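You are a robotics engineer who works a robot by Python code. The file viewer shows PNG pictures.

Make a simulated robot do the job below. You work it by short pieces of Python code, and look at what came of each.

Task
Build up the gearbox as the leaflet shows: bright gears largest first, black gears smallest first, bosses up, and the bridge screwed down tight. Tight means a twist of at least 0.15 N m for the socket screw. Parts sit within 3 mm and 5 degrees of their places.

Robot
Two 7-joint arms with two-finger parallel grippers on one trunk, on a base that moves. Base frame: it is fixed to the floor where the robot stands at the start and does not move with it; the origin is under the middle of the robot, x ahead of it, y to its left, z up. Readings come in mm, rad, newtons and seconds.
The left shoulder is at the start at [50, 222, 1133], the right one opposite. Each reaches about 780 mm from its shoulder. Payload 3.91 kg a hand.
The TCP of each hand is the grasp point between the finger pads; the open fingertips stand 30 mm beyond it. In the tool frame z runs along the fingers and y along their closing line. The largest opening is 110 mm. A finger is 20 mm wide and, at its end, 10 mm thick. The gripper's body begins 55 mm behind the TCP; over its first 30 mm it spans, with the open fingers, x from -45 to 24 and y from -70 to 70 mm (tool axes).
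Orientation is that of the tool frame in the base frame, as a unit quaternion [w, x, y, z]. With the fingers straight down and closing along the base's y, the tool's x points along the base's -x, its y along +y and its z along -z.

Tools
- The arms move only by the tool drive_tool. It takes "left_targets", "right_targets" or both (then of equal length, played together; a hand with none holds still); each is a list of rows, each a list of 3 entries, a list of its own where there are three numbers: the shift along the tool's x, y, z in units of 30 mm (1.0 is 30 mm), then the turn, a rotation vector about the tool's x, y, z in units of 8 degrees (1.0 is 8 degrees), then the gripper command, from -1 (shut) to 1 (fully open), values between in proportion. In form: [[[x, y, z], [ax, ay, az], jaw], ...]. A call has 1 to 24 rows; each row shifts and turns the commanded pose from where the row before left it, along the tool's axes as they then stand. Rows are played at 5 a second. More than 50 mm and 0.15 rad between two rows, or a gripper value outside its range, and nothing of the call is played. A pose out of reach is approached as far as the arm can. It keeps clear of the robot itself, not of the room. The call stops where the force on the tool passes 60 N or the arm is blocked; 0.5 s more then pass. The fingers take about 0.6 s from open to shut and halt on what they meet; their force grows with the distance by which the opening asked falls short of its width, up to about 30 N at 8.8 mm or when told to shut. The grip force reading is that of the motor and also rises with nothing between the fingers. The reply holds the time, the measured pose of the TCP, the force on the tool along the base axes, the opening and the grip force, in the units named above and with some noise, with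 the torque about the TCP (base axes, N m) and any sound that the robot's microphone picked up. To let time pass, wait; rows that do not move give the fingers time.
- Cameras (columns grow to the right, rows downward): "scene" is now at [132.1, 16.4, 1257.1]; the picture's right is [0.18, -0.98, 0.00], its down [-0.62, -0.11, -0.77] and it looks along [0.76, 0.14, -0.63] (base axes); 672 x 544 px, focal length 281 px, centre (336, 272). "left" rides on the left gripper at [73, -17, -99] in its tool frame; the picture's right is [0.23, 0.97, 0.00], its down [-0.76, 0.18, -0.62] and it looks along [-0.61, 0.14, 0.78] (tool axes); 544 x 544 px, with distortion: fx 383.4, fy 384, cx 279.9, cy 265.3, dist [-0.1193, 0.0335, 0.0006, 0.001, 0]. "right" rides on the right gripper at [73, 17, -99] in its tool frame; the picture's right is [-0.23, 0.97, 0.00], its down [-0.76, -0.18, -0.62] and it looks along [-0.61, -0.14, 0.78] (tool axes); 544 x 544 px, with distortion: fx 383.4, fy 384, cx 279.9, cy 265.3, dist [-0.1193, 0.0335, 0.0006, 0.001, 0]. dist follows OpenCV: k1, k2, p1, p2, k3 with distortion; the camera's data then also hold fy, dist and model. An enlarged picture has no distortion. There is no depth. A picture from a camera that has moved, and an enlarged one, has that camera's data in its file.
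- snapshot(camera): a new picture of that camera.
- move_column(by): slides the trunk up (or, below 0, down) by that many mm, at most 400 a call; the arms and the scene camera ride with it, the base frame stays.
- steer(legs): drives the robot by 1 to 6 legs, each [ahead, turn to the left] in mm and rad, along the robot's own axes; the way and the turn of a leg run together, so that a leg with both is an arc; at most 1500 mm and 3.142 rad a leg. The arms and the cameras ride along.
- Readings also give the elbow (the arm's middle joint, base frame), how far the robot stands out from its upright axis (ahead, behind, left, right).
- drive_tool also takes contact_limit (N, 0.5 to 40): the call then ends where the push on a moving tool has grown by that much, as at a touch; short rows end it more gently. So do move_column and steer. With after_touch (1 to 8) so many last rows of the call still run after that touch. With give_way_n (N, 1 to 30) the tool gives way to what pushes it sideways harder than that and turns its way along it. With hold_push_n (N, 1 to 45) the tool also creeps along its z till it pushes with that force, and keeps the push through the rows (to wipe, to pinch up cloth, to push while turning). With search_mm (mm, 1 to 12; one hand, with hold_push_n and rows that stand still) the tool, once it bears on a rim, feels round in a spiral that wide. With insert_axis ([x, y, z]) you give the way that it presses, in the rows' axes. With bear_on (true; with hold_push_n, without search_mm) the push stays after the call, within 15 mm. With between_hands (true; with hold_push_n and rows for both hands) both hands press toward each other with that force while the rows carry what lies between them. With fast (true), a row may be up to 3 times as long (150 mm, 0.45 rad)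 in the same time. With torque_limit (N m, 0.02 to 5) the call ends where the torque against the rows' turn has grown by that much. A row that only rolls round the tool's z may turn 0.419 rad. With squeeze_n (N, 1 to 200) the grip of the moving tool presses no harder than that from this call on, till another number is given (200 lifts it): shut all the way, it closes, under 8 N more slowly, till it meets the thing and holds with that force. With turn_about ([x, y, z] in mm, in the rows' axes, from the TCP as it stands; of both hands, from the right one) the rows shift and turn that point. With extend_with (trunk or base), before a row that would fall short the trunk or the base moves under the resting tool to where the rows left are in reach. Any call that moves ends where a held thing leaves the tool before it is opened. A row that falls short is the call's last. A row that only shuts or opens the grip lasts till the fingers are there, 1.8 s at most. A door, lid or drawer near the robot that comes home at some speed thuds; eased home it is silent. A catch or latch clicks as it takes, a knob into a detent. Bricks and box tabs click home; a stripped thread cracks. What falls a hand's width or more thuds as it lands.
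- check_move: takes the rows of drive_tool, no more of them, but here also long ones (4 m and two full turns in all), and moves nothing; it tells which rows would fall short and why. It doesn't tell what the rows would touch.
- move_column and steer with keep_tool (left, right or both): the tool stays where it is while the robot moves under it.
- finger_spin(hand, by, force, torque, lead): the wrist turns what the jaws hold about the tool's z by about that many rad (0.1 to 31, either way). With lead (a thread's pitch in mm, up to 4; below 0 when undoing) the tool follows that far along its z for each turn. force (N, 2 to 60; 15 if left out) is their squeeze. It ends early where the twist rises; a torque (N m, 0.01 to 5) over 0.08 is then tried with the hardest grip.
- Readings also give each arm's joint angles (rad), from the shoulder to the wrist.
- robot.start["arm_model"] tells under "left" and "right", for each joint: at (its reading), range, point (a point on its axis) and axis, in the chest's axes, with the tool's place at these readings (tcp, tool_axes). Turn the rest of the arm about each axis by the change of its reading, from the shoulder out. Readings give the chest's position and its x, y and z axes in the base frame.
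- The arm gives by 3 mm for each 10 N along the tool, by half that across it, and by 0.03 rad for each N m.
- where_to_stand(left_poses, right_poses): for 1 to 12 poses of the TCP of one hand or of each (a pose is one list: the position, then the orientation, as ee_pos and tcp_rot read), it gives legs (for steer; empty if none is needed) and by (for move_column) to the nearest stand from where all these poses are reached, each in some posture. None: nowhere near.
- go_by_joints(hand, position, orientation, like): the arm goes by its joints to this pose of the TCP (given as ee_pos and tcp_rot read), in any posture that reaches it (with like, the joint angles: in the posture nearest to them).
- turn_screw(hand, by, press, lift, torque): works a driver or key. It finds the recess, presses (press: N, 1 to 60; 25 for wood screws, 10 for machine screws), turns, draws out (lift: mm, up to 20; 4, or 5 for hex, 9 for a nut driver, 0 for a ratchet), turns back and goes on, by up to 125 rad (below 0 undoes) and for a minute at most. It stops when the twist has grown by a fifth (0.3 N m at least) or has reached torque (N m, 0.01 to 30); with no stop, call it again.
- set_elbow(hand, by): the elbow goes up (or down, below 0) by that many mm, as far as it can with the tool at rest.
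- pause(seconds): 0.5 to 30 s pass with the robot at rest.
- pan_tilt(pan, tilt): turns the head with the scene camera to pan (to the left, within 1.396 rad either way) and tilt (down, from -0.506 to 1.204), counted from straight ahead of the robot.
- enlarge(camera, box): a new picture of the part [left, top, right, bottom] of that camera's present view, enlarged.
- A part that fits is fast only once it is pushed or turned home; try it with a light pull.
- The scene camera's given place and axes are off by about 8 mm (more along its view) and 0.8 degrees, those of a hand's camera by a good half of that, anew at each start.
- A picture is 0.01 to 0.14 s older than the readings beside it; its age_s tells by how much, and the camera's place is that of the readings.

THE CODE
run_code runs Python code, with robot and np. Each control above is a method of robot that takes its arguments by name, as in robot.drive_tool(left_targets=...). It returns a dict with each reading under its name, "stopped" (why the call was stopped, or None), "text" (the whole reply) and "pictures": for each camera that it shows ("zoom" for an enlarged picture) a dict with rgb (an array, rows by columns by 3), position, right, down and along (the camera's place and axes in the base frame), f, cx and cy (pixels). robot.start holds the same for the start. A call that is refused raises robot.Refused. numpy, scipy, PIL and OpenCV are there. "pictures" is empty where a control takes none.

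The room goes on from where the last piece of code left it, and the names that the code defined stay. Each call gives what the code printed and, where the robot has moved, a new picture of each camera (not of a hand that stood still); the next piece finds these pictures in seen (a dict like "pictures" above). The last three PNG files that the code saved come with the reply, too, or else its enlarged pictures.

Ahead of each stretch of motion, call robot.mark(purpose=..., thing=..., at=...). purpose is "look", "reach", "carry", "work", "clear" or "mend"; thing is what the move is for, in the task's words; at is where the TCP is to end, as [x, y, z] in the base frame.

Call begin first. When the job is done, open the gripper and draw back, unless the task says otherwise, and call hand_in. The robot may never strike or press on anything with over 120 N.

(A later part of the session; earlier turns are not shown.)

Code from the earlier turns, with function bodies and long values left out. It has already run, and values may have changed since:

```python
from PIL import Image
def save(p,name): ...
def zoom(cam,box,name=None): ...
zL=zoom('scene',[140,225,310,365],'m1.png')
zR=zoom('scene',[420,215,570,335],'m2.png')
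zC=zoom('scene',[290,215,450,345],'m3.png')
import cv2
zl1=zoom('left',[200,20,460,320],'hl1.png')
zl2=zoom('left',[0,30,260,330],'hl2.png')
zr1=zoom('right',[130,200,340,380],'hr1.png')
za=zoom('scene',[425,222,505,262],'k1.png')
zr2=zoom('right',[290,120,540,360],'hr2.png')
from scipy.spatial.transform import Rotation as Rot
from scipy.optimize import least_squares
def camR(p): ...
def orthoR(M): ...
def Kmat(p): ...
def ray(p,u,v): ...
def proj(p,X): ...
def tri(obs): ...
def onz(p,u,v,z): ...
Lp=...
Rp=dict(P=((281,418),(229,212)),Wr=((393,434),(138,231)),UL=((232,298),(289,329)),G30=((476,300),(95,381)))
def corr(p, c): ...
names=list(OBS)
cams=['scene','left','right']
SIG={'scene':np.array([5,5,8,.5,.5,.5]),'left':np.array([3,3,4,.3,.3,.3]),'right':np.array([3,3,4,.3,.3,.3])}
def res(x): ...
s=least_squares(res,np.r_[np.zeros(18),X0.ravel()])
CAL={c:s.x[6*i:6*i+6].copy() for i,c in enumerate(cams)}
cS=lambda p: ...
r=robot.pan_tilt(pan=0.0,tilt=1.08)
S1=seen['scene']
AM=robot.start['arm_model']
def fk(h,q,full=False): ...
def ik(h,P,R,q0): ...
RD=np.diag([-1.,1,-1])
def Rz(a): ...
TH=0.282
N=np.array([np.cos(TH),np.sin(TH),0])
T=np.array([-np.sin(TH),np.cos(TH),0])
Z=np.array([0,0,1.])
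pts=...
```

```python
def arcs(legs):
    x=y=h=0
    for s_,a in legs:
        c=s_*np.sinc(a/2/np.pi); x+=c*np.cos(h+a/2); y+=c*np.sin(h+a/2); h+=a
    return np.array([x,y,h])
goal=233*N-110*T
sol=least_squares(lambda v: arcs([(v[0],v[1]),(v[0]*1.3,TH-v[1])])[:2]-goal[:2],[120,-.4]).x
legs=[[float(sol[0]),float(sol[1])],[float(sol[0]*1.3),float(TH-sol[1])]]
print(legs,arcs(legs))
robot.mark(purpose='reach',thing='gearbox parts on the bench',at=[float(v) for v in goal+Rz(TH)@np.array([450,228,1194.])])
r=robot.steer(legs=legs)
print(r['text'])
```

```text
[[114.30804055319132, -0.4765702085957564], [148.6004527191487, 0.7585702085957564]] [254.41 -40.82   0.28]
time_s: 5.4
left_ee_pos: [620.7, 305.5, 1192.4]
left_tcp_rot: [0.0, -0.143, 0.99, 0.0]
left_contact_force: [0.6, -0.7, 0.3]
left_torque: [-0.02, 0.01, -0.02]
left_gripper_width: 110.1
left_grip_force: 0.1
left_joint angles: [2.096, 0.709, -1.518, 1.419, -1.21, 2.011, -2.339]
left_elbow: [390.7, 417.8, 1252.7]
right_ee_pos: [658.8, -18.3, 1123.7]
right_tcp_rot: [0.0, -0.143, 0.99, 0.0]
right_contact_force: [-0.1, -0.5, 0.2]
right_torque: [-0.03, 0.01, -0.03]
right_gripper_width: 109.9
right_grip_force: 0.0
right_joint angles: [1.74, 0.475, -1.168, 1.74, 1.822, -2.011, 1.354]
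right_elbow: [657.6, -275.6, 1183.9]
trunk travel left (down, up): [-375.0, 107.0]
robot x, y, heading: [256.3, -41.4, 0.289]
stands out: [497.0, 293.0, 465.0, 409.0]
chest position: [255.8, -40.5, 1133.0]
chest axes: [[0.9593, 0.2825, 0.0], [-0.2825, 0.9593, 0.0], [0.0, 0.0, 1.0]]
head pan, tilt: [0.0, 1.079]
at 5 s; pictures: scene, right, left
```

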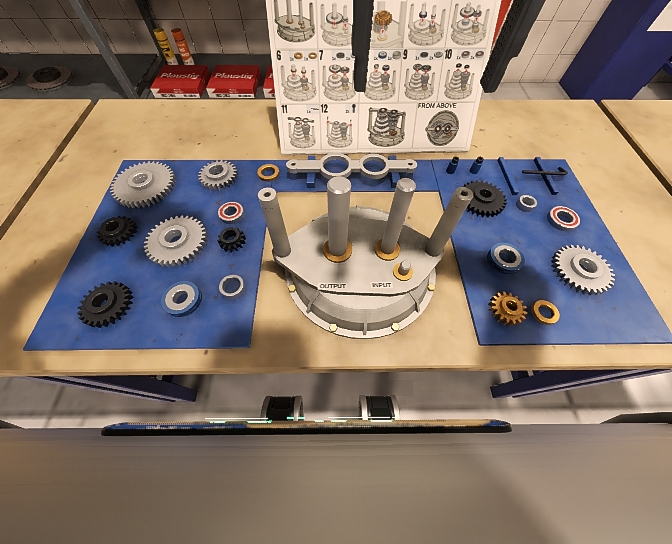

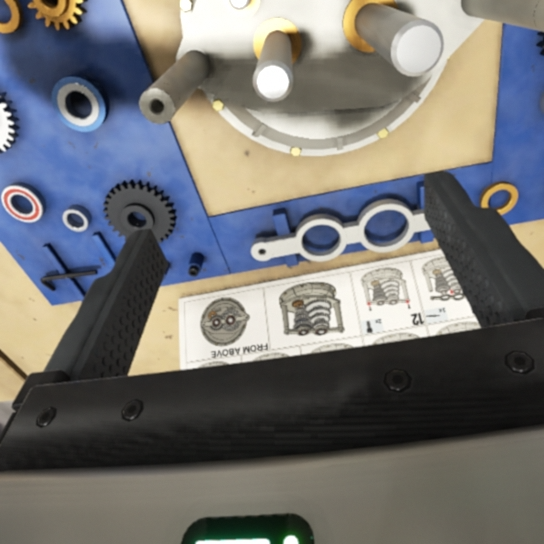

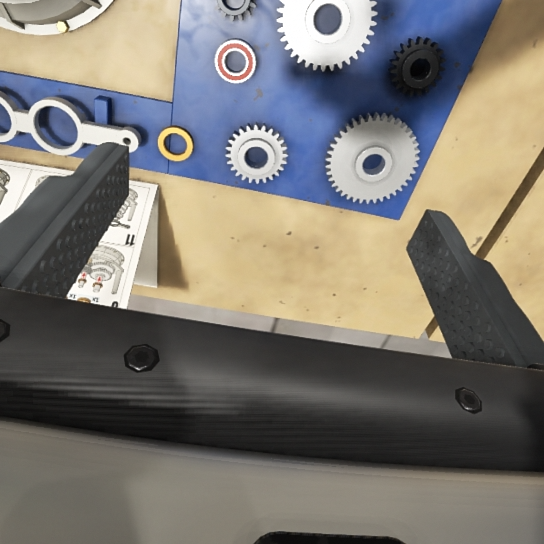

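```python
R2=r; S2=seen['scene']; L2=seen['left']; Rr2=seen['right']
z=zoom('scene',[365,45,490,100],'l7.png')
z=zoom('scene',[360,98,485,152],'l8.png')
z=zoom('scene',[275,98,365,152],'l9.png')
```

```text
at 5 s; pictures: l7.png, l8.png, l9.png
```

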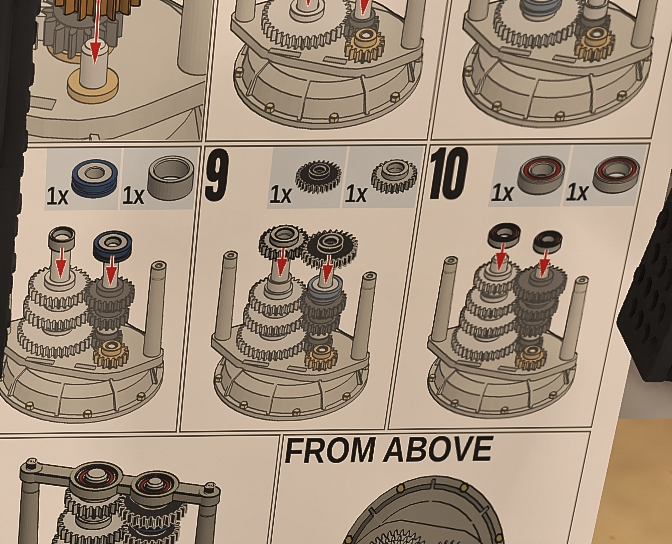

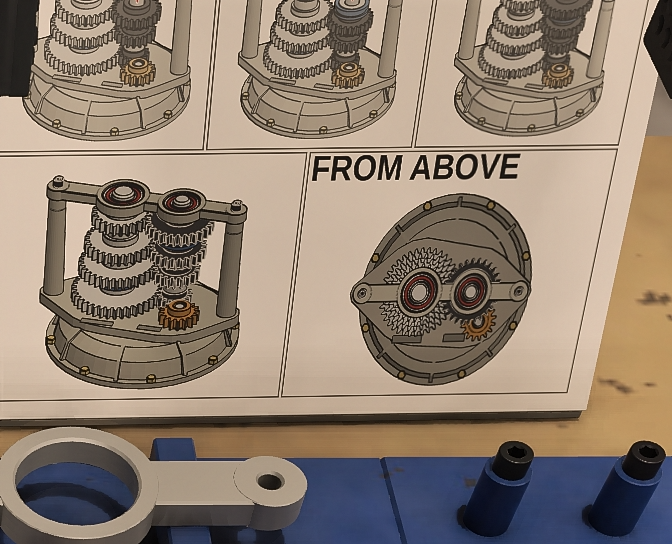

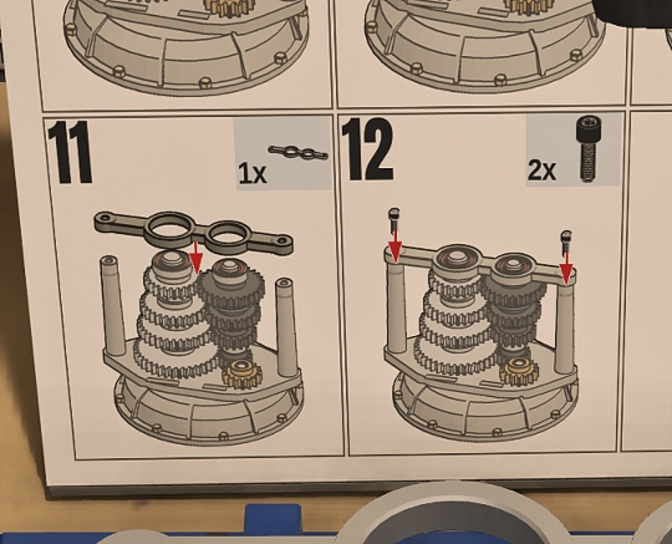

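```python
EST={k:P.copy() for k,P in zip(names,s.x[18:].reshape(-1,3))}
EST.update(K30=np.array([814.6,-178.3,846]),Ss=np.array([823,-259,840.]),BL=np.array([806,-324,837.]),out=np.array([601,48.7,1004.]),inp=np.array([621,-25,1004.]),postR=np.array([639.7,-92.8,990]))
def zoom_at(cam,base,P,half):
    # enlarge the region of +-half mm round the point P
    p=corr(base,CAL[cam]); uv=proj(p,P)[0]
    d=(np.array(P)-p['position'])@p['along']; h=max(half*p['f']/d*1.15,(46 if cam=='scene' else 40))
    W,H=base['rgb'].shape[1],base['rgb'].shape[0]
    if not(-5<uv[0]<W+5 and -5<uv[1]<H+5): return None
    b=[max(0,uv[0]-h),max(0,uv[1]-h),min(W,uv[0]+h),min(H,uv[1]+h)]
    return robot.enlarge(camera=cam,box=[int(round(x)) for x in b])['pictures']['zoom']
def flat(p,P,half,n=300,ax=None):
    # view of the plane z=P[2]; image up = N (away from the robot), image right = -T
    g=(np.arange(n)-(n-1)/2)*(2*half/n); a,b=np.meshgrid(g,g)
    e1,e2=ax if ax is not None else (-T,-N)
    X=np.array(P)+a[...,None]*e1+b[...,None]*e2
    uv=proj(p,X.reshape(-1,3)).reshape(n,n,2).astype(np.float32)
    return cv2.remap(p['rgb'],uv[...,0],uv[...,1],cv2.INTER_CUBIC)
def gam(im,g=0.6): return (255*(im/255.)**g).astype(np.uint8)
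def sheet(ims,labels,cols,name):
    n=ims[0].shape[0]; w=ims[0].shape[1]; rows=(len(ims)+cols-1)//cols; S=np.zeros((rows*n,cols*w,3),np.uint8)
    for i,(im,l) in enumerate(zip(ims,labels)):
        im=np.ascontiguousarray(im).copy(); cv2.putText(im,l,(3,14),0,.5,(255,255,0),1,cv2.LINE_AA)
        S[i//cols*n:(i//cols+1)*n,i%cols*w:(i%cols+1)*w]=im
    Image.fromarray(S).save(name)
parts=['G40','G35','G30','G25','K15','K20','K25','K30','P','UL','Us','SL','Ss','Wl','Wr','BL','Bs','out','inp','stub','postL','postR']
ZZ={}
for k in parts:
    for cam,base in (('scene',S2),('left',L2),('right',Rr2)):
        z=zoom_at(cam,base,EST[k],60 if k[0] in 'GK' else 35)
        if z is not None: ZZ[k,cam]=z
print(list(ZZ))
ks=[k for k in parts]
sheet([gam(flat(corr(ZZ[k,'scene'],CAL['scene']),EST[k],60,240)) for k in ks],ks,6,'f1.png')
ks=[k for k in ZZ if k[1]!='scene']
sheet([gam(flat(corr(ZZ[k],CAL[k[1]]),EST[k[0]],60,240)) for k in ks],[' '.join(k) for k in ks],6,'f2.png')
```

```text
[('G40', 'scene'), ('G40', 'left'), ('G35', 'scene'), ('G35', 'left'), ('G30', 'scene'), ('G25', 'scene'), ('G25', 'left'), ('K15', 'scene'), ('K20', 'scene'), ('K20', 'left'), ('K25', 'scene'), ('K30', 'scene'), ('K30', 'right'), ('P', 'scene'), ('UL', 'scene'), ('UL', 'right'), ('Us', 'scene'), ('SL', 'scene'), ('Ss', 'scene'), ('Ss', 'right'), ('Wl', 'scene'), ('Wl', 'left'), ('Wl', 'right'), ('Wr', 'scene'), ('Wr', 'right'), ('BL', 'scene'), ('BL', 'right'), ('Bs', 'scene'), ('Bs', 'left'), ('out', 'scene'), ('out', 'right'), ('inp', 'scene'), ('inp', 'right'), ('stub', 'scene'), ('postL', 'scene'), ('postR', 'scene'), ('postR', 'right')]
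at 5 s; pictures: f1.png, f2.png
```

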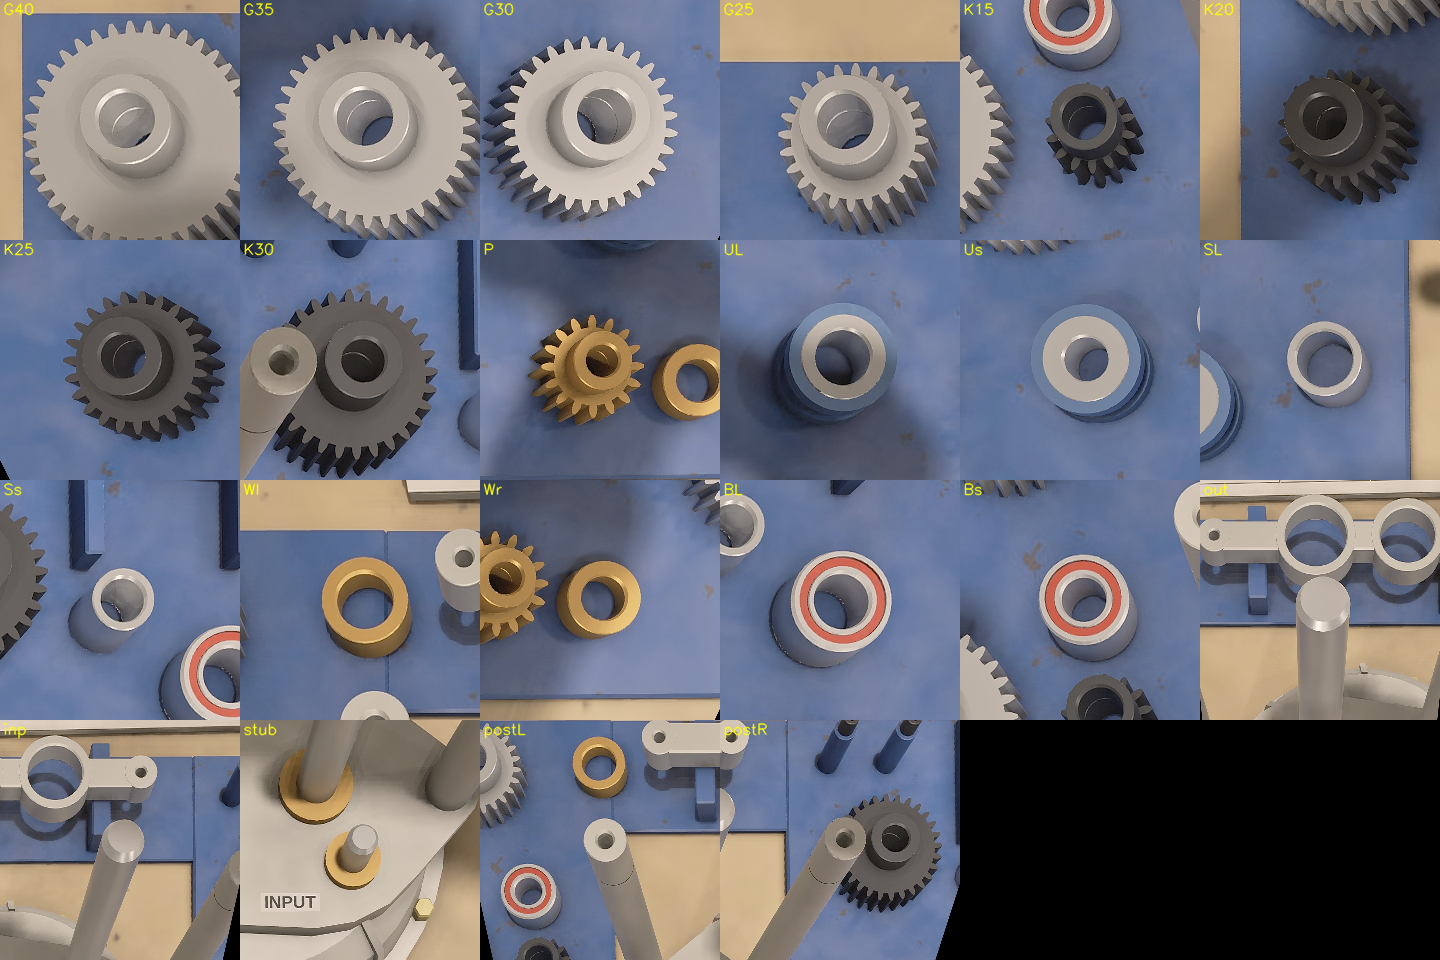

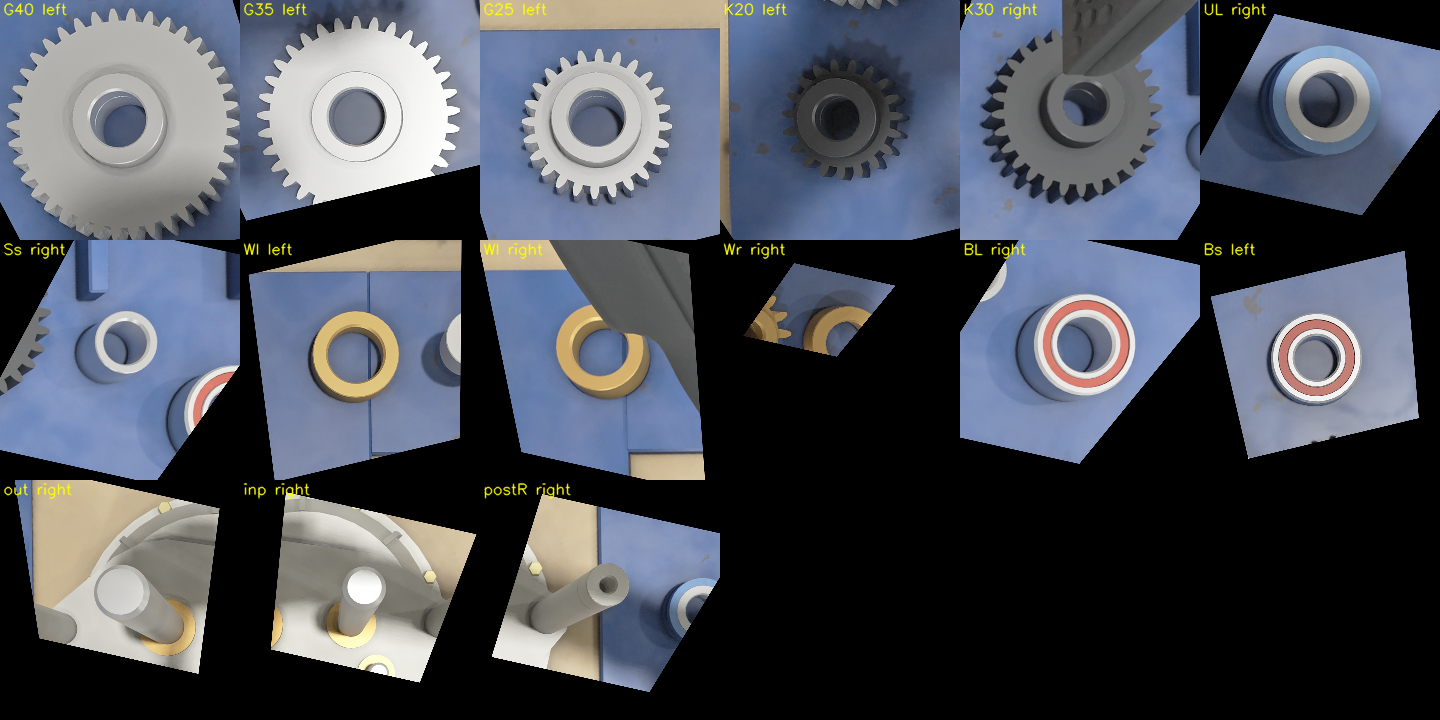

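```python
from scipy import ndimage as ndi
from scipy.optimize import minimize
def gradimg(p,P,half,res=0.2,sig=None):
    n=int(2*half/res)+1; half=(n*res)/2
    im=flat(p,P,half,n).astype(np.float32); valid=(im.sum(2)>0)
    d=(np.array(P)-p['position'])@p['along']; pix=d/p['f']
    sg=sig or max(1.0,0.6*pix/res)
    g=np.log(im+12)
    gx=np.stack([ndi.gaussian_filter(g[...,c],sg,order=(0,1)) for c in range(3)],-1)
    gy=np.stack([ndi.gaussian_filter(g[...,c],sg,order=(1,0)) for c in range(3)],-1)
    valid=ndi.binary_erosion(valid,iterations=int(3*sg)+2)
    return im,gx*valid[...,None]*sg,gy*valid[...,None]*sg,n
def fitring(p,P,radii,srch=3.0,tol=1.2,res=0.2,ang=None):
    half=max(radii)+srch+tol+2; im,gx,gy,n=gradimg(p,P,half,res); c0=(n-1)/2
    th=np.linspace(0,2*np.pi,120,endpoint=False) if ang is None else ang; cs,sn=np.cos(th),np.sin(th)
    def sc(cx,cy,rr):
        x=(c0+(cx+np.outer(rr,cs))/res).astype(np.float32); y=(c0+(cy+np.outer(rr,sn))/res).astype(np.float32)
        a=cv2.remap(gx,x,y,cv2.INTER_LINEAR); b=cv2.remap(gy,x,y,cv2.INTER_LINEAR)
        m=np.linalg.norm(a*cs[None,:,None]+b*sn[None,:,None],axis=2)
        return np.sqrt(m+1e-4).mean(1)
    dr=np.arange(-tol,tol+1e-6,0.2); rr=np.concatenate([r+dr for r in radii]); best=(-1,)
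    for cx in np.arange(-srch,srch+.01,.4):
        for cy in np.arange(-srch,srch+.01,.4):
            v=sc(cx,cy,rr).reshape(len(radii),-1); t=v.max(1).sum()
            if t>best[0]: best=(t,cx,cy,np.array(radii)+dr[v.argmax(1)])
    o=minimize(lambda v:-sc(v[0],v[1],v[2:]).sum(),np.r_[best[1],best[2],best[3]],method='Nelder-Mead',options=dict(xatol=.01,fatol=1e-5,initial_simplex=np.r_[best[1],best[2],best[3]]+np.vstack([np.zeros(2+len(radii)),.25*np.eye(2+len(radii))])))
    v=o.x; C=np.array(P)-v[0]*T-v[1]*N
    vis=gam(np.clip(im,0,255))
    for r_ in v[2:]:
        for t in np.linspace(0,2*np.pi,24,endpoint=False):
            cv2.circle(vis,(int(round((c0+(v[0]+r_*np.cos(t))/res)*16)),int(round((c0+(v[1]+r_*np.sin(t))/res)*16))),18,(0,255,0),-1,cv2.LINE_AA,4)
    return C,v[2:],cv2.resize(vis,(200,200),interpolation=cv2.INTER_AREA)
RAD=dict(G40=[22.3,15],G35=[22.3,15],G30=[22.3,15],G25=[22.3,15],K15=[16.5,11.8],K20=[18.8,11.8],K25=[18.8,11.8],K30=[18.8,11.8],P=[13.8,8.5],UL=[27.2,21.3],Us=[27.2,21.3],SL=[18,14.8],Ss=[15,12],Wl=[21,15],Wr=[18.3,12],BL=[22,17.5],Bs=[19,14.5],out=[10.7],inp=[8.3],stub=[5.3],postL=[10.5,4.7],postR=[10.5,4.7])
EST['out'][2]=1003;
VIEWS=[]  # (part, cam, picture, stand)
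for (k,cam),z in ZZ.items():
    if (k,cam) not in (('Wr','right'),('Wl','right'),('K30','right')): VIEWS.append((k,cam,z,1))
for k in Lp: 
    VIEWS.append((k,'scene',zL,0))
    if k!='G40': VIEWS.append((k,'left',zl1,0))
for k in list(Rp): VIEWS+= [(k,'scene',zR,0),(k,'right',zr1,0)]
VIEWS+=[('K30','scene',za,0),('Ss','scene',za,0),('BL','scene',zR,0),('out','scene',zC,0),('inp','scene',zC,0),('stub','scene',zC,0),('postL','scene',zC,0),('postR','scene',zC,0),('stub','left',zl2,0),('postL','left',zl2,0),('stub','right',zr2,0),('Wl','left',zl2,0)]
def measure_all(srch):
    out=[];ims=[];lab=[]
    for k,cam,z,st in VIEWS:
        p=corr(z,CAL[cam]); C,rr,vis=fitring(p,EST[k],RAD[k],srch=srch,tol=.8)
        out.append((k,cam,z,st,proj(p,C)[0],rr)); ims.append(vis); lab.append(f'{k} {cam[0]}{st}')
    return out,ims,lab
MEAS,ims,lab=measure_all(4.5)
sheet(ims[:35],lab[:35],7,'f1.png'); sheet(ims[35:],lab[35:],7,'f2.png')
```

```text
at 5 s; pictures: f1.png, f2.png
```

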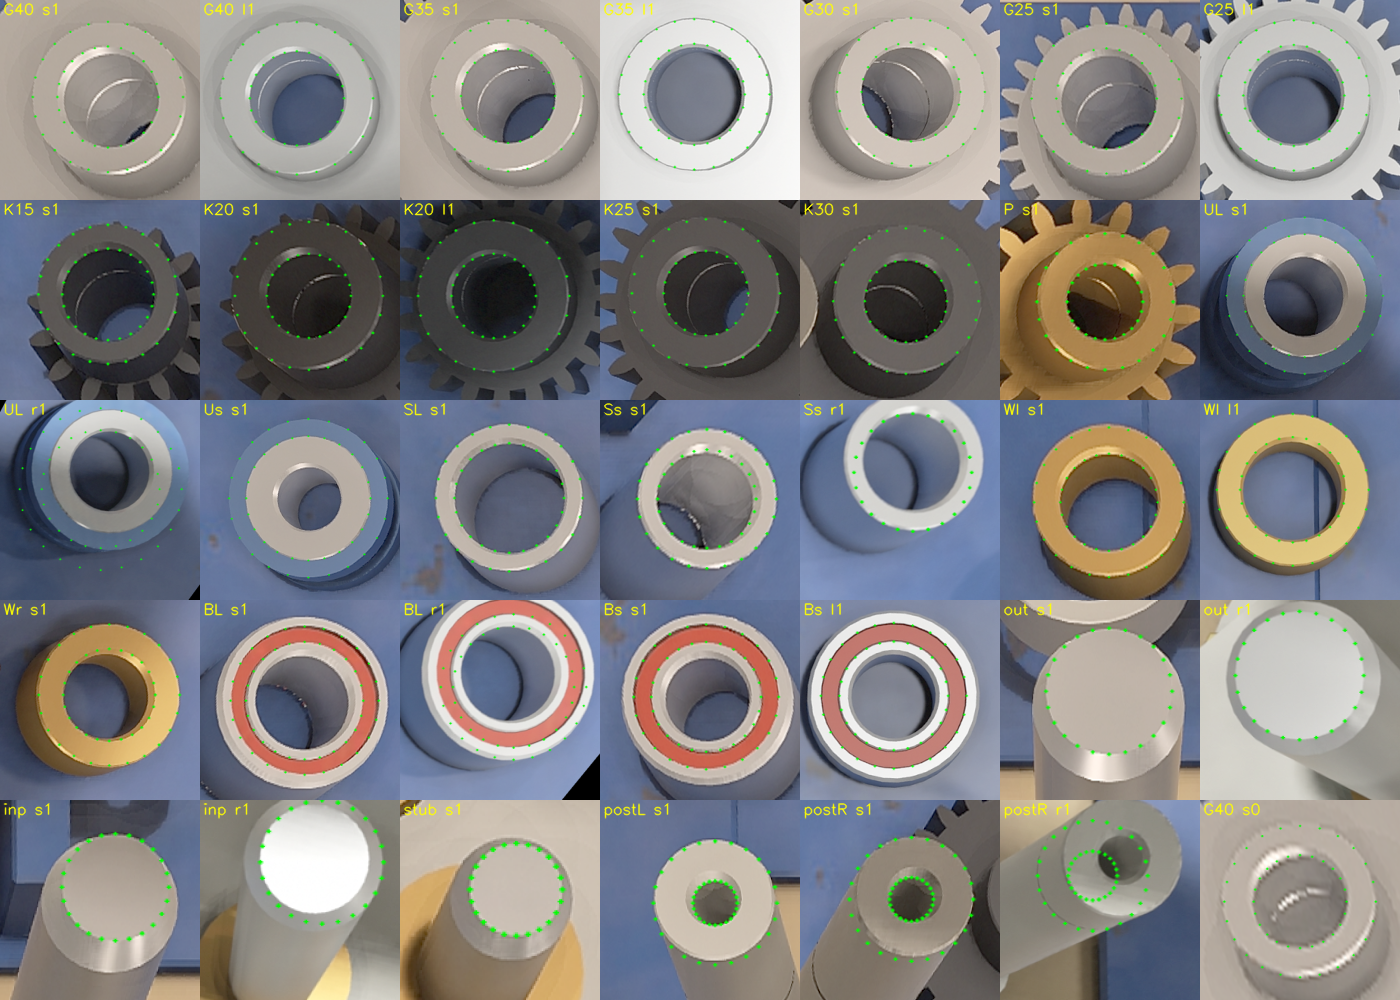

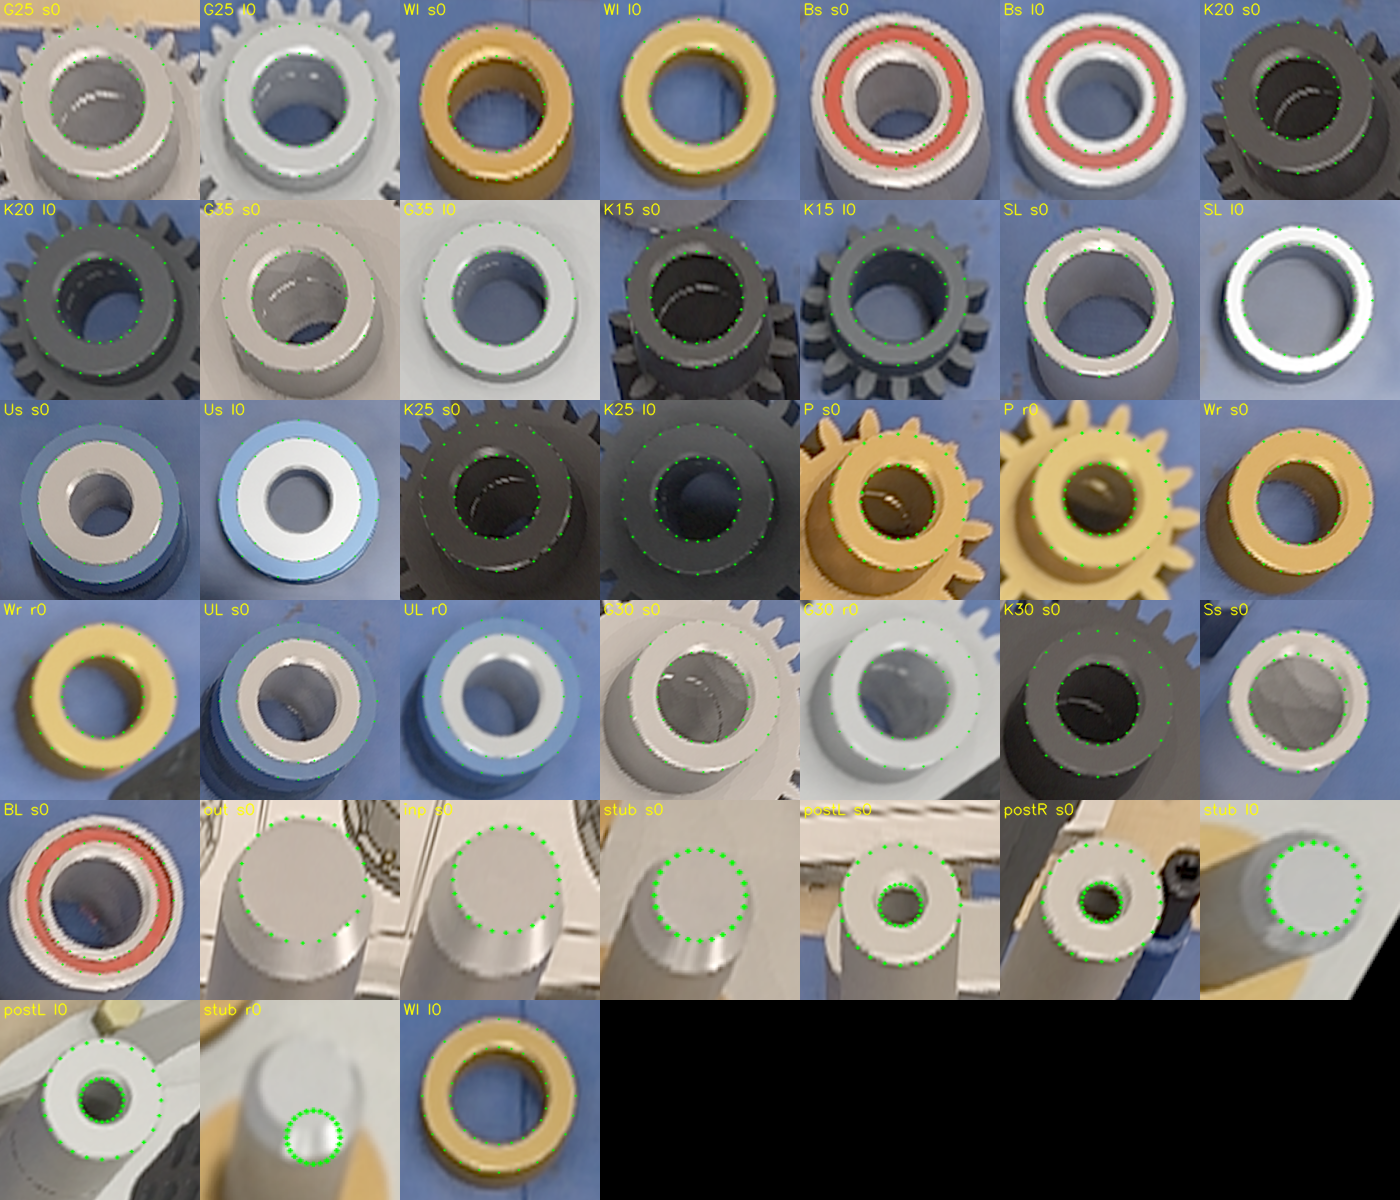

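```python
RAD=dict(G40=[22.0],G35=[22.0],G30=[22.0],G25=[22.0],K15=[16.2],K20=[18.6],K25=[18.6],K30=[18.6],P=[13.6],UL=[21.0],Us=[21.0],SL=[17.7],Ss=[14.8],Wl=[20.7],Wr=[18.2],BL=[21.7,17.3],Bs=[19,14.5],out=[10.4],inp=[7.9],stub=[5.3],postL=[9.9],postR=[9.9])
def standfix(p,d):
    # d: shift x,y,z and turn (deg) of a whole picture, about its own position
    q=dict(p); R=Rot.from_rotvec(np.radians(d[3:6])).as_matrix(); q['position']=np.array(p['position'])+d[:3]
    for a in ('right','down','along'): q[a]=R@np.array(p[a])
    return q
GROUPS=[['G40','G25','K20','G35','K15','K25','G30','K30'],['Wl','Wr'],['Us','UL'],['SL','Ss'],['BL','Bs'],['out','inp'],['postL','postR']]
def bundle(MEAS,verbose=True):
    nm=sorted({m[0] for m in MEAS}); shots=sorted({(m[1],m[3]) for m in MEAS},key=str)
    x0=np.r_[np.concatenate([CAL[c] for c in cams]),np.zeros(6*len(shots)),np.concatenate([EST[k] for k in nm])]
    o=18+6*len(shots)
    def f(x):
        C={c:x[6*i:6*i+6] for i,c in enumerate(cams)}; D={sh:x[18+6*i:24+6*i] for i,sh in enumerate(shots)}; X=dict(zip(nm,x[o:].reshape(-1,3))); r=[]; cache={}
        for k,cam,z,st,uv,rr in MEAS:
            key=(cam,st)
            if key not in cache: cache[key]=standfix(corr(z,C[cam]),D[key])
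            p=dict(z); p.update({a:cache[key][a] for a in ('position','right','down','along')})
            d=(X[k]-p['position'])@p['along']
            r+=list((proj(p,X[k])[0]-uv)*d/p['f']/(0.15+d/2500))
        for c in cams: r+=list(C[c]/SIG[c]/1.5)
        for sh in shots: r+=list(D[sh]/(np.array([.5,.5,.4,.05,.05,.05])*(2 if sh[1]==0 else 1)))
        for g in GROUPS:
            g=[k for k in g if k in X]; m=np.mean([X[k][2] for k in g]); r+=[(X[k][2]-m)/0.2 for k in g]
        return np.array(r)
    s=least_squares(f,x0,loss='soft_l1',f_scale=1.5,x_scale='jac',max_nfev=40)
    for i,c in enumerate(cams): CAL[c]=s.x[6*i:6*i+6].copy()
    for k,P in zip(nm,s.x[o:].reshape(-1,3)): EST[k]=P.copy()
    if verbose:
        print('cost',s.cost); print(s.x[:18].reshape(3,6))
        for i,sh in enumerate(shots): print(sh,s.x[18+6*i:24+6*i])
        e=s.fun[:2*len(MEAS)].reshape(-1,2); print('bad',[(m[0],m[1],m[3],v.round(1)) for m,v in zip(MEAS,e) if np.linalg.norm(v)>2.5])
    return s
MEAS,ims,lab=measure_all(9); s=bundle(MEAS)
MEAS,ims,lab=measure_all(2.4); s=bundle(MEAS)
for k in parts: print(k,EST[k],np.mean([m[5] for m in MEAS if m[0]==k],0))
sheet(ims[:35],lab[:35],7,'f1.png'); sheet(ims[35:],lab[35:],7,'f2.png')
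```

```text
cost 121.25693480602345
[[  4.85  -9.8  -10.35   1.1    0.64   0.24]
 [ -0.47   4.87   8.11  -0.14   0.31   0.39]
 [  2.7   -4.07  -6.81  -0.36  -0.61  -0.45]]
('left', 0) [-0.68  1.06 -0.25  0.16  0.08  0.04]
('left', 1) [ 0.29 -0.14  0.06 -0.02 -0.03 -0.01]
('right', 0) [ 2.07 -1.28 -0.26 -0.07 -0.1   0.02]
('right', 1) [-0.51  0.18  0.07  0.    0.02 -0.01]
('scene', 0) [-0.29 -0.25  0.08 -0.01  0.04  0.03]
('scene', 1) [ 0.07  0.05 -0.02 -0.   -0.01 -0.01]
bad [('P', 'scene', 1, array([-8.9,  1. ])), ('stub', 'scene', 1, array([-14.3,  -0.3])), ('P', 'right', 0, array([-0.,  4.])), ('Wr', 'right', 0, array([ 2.1, -3.2])), ('UL', 'right', 0, array([ 4. , -3.1])), ('G30', 'right', 0, array([-1.9, 11.5])), ('stub', 'scene', 0, array([  1. , -16.9])), ('stub', 'right', 0, array([-8.7,  0.1]))]
cost 64.67026984349646
[[  5.91  -8.64 -10.55   1.13   0.7    0.17]
 [ -0.07   3.73   7.25  -0.09   0.13   0.2 ]
 [  1.5   -4.63  -7.45  -0.34  -0.6   -0.58]]
('left', 0) [-0.36  1.24 -0.15  0.1   0.04  0.  ]
('left', 1) [ 0.21 -0.18  0.03 -0.01 -0.02 -0.  ]
('right', 0) [ 0.84 -1.25 -0.43 -0.07 -0.09  0.11]
('right', 1) [-0.34  0.2   0.1   0.    0.02 -0.02]
('scene', 0) [-0.23 -0.17  0.03  0.    0.03  0.03]
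('scene', 1) [ 0.07  0.03 -0.01 -0.   -0.01 -0.01]
bad [('P', 'scene', 0, array([ 5. , -1.6])), ('P', 'right', 0, array([-0.4, -6.9])), ('stub', 'right', 0, array([-21.4,  -0.2]))]
G40 [674.48 471.83 842.96] [22.98]
G35 [569.44 333.55 843.01] [22.78]
G30 [ 708.45 -353.42  843.  ] [22.92]
G25 [739.   340.6  842.98] [22.83]
K15 [598.21 241.   843.  ] [16.91]
K20 [558.09 447.6  843.  ] [19.92]
K25 [431.68 373.46 843.01] [19.99]
K30 [ 827.69 -185.55  842.99] [20.03]
P [ 599.93 -232.28  836.36] [14.45]
UL [ 694.47 -228.3   837.02] [21.87]
Us [472.31 264.36 837.06] [21.78]
SL [512.83 197.52 837.36] [18.88]
Ss [ 836.58 -268.17  837.33] [16.06]
Wl [776.4  246.11 831.2 ] [22.06]
Wr [ 609.64 -287.95  831.2 ] [19.1]
BL [ 817.87 -334.28  835.42] [22.35 17.71]
Bs [654.21 269.88 835.44] [19.34 14.62]
out [ 603.63   47.93 1006.88] [11.46]
inp [ 626.09  -26.66 1006.91] [8.49]
stub [591.4  -55.64 893.31] [5.3]
postL [578.51 130.17 990.49] [10.9]
postR [647.23 -96.8  990.51] [10.87]
at 5 s; pictures: f1.png, f2.png
```

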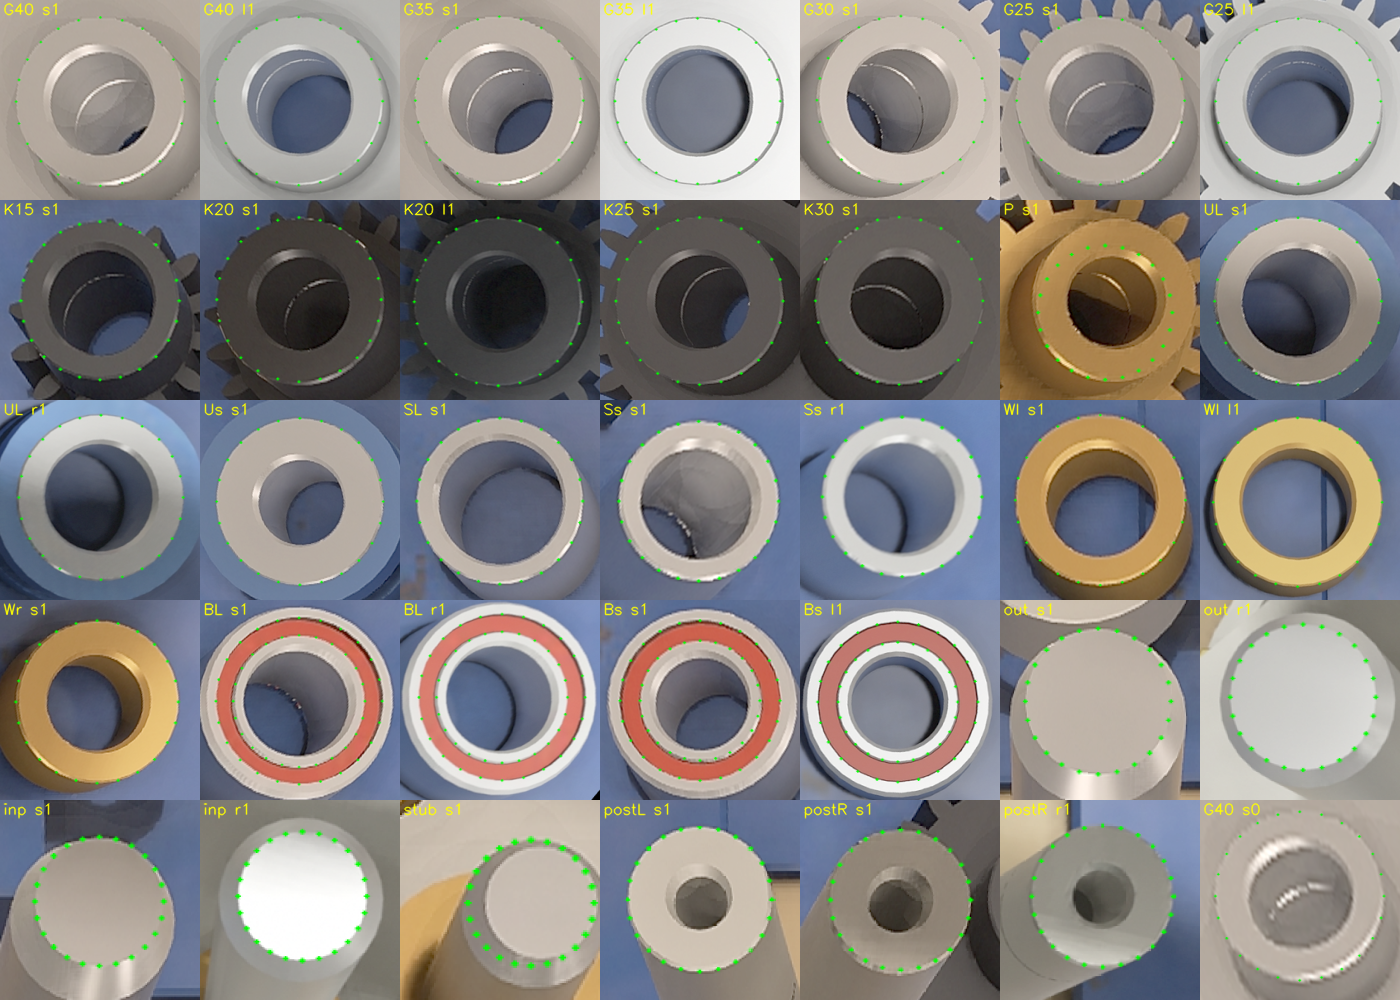

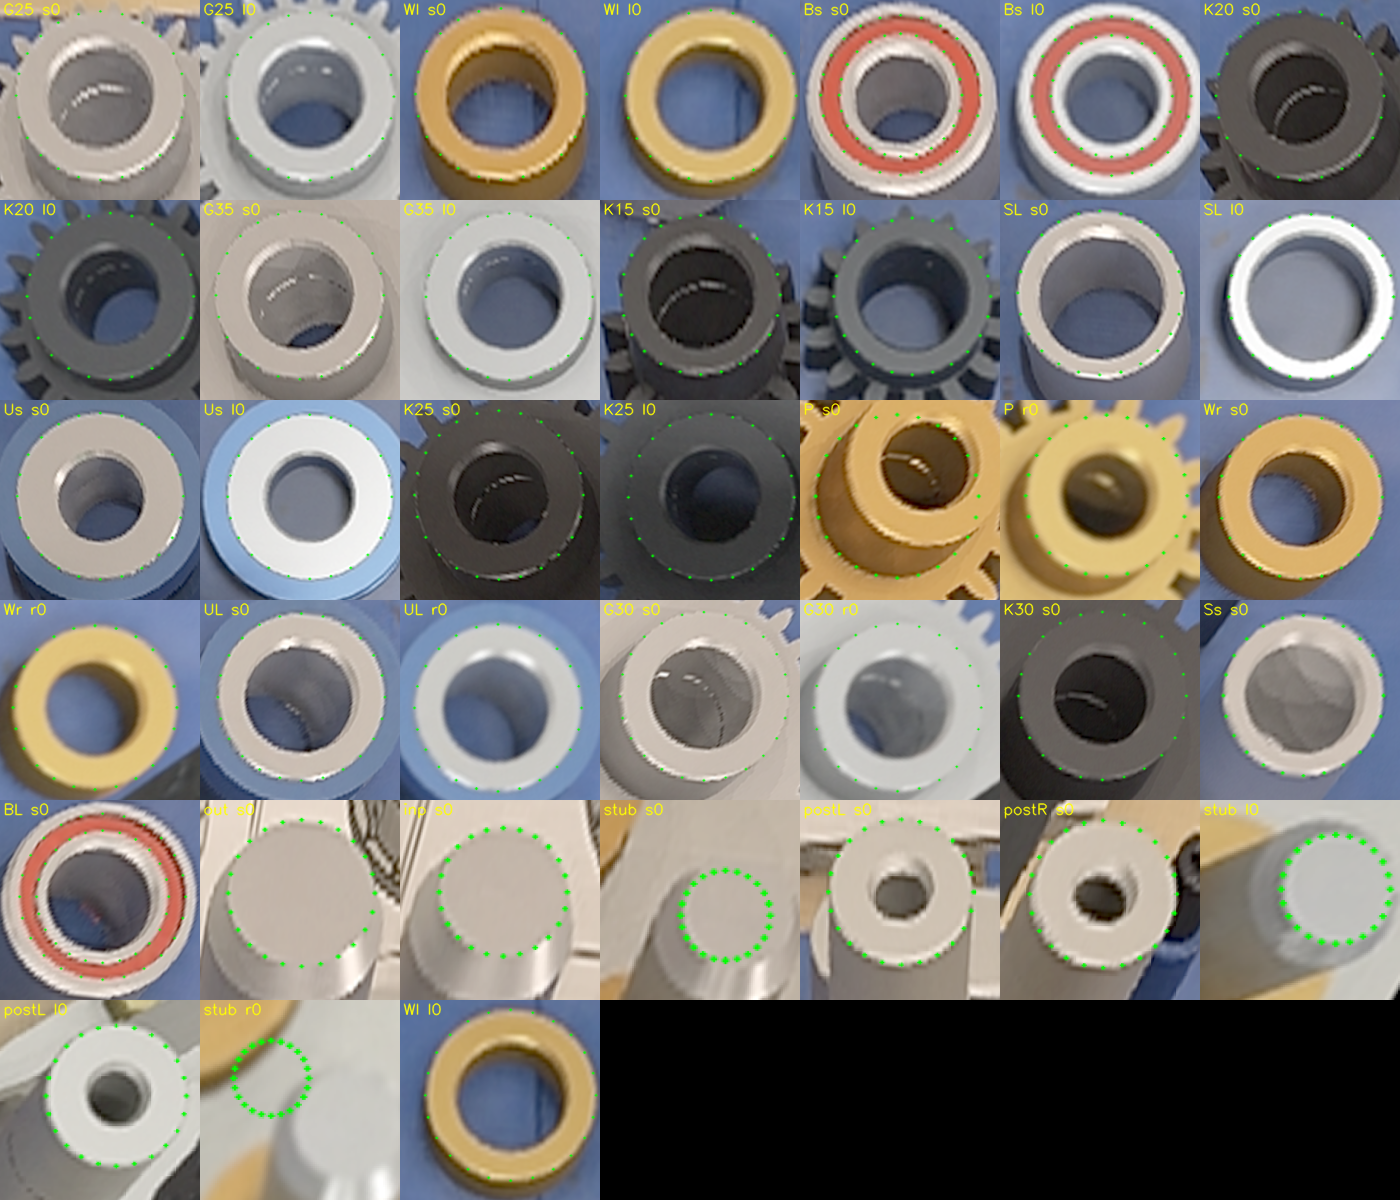

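```python
def quatR(q): return Rot.from_quat([q[1],q[2],q[3],q[0]]).as_matrix()
def pose(r,h): return np.array(r[h+'_ee_pos'],float),quatR(r[h+'_tcp_rot'])
FZ={}
FZ['left',0]=zoom('left',[60,125,170,235]); FZ['left',1]=zoom('left',[385,195,495,305])
FZ['right',0]=zoom('right',[85,215,195,325]); FZ['right',1]=zoom('right',[395,155,505,265])
ims=[]
for (h,i),z in FZ.items():
    P,R=pose(R2,h); p=corr(z,CAL[h]); im=gam(z['rgb'],.55).copy(); y=(-55,55)[i]
    q=proj(p,np.array([P+R@[x,y,zz] for x,zz in [(-10,0),(-10,30),(10,30),(10,0)]]))
    cv2.polylines(im,[np.round(q*16).astype(np.int32)],False,(255,0,0),1,cv2.LINE_AA,4); ims.append(im)
    print(h,i,q.round(), R.T@(z['position']-P))
sheet(ims,[str(k) for k in FZ],2,'f1.png')
```

```text
left 0 [[207. 543.]
 [347. 332.]
 [341.  92.]
 [184. 273.]] [ 73.12 -17.42 -98.6 ]
left 1 [[205. 488.]
 [ 98. 251.]
 [205.  53.]
 [344. 275.]] [ 73.12 -17.42 -98.6 ]
right 0 [[319. 463.]
 [410. 233.]
 [317.  57.]
 [201. 278.]] [ 72.51  16.08 -98.1 ]
right 1 [[241. 523.]
 [128. 308.]
 [129.  99.]
 [254. 294.]] [ 72.51  16.08 -98.1 ]
at 5 s; pictures: f1.png
```

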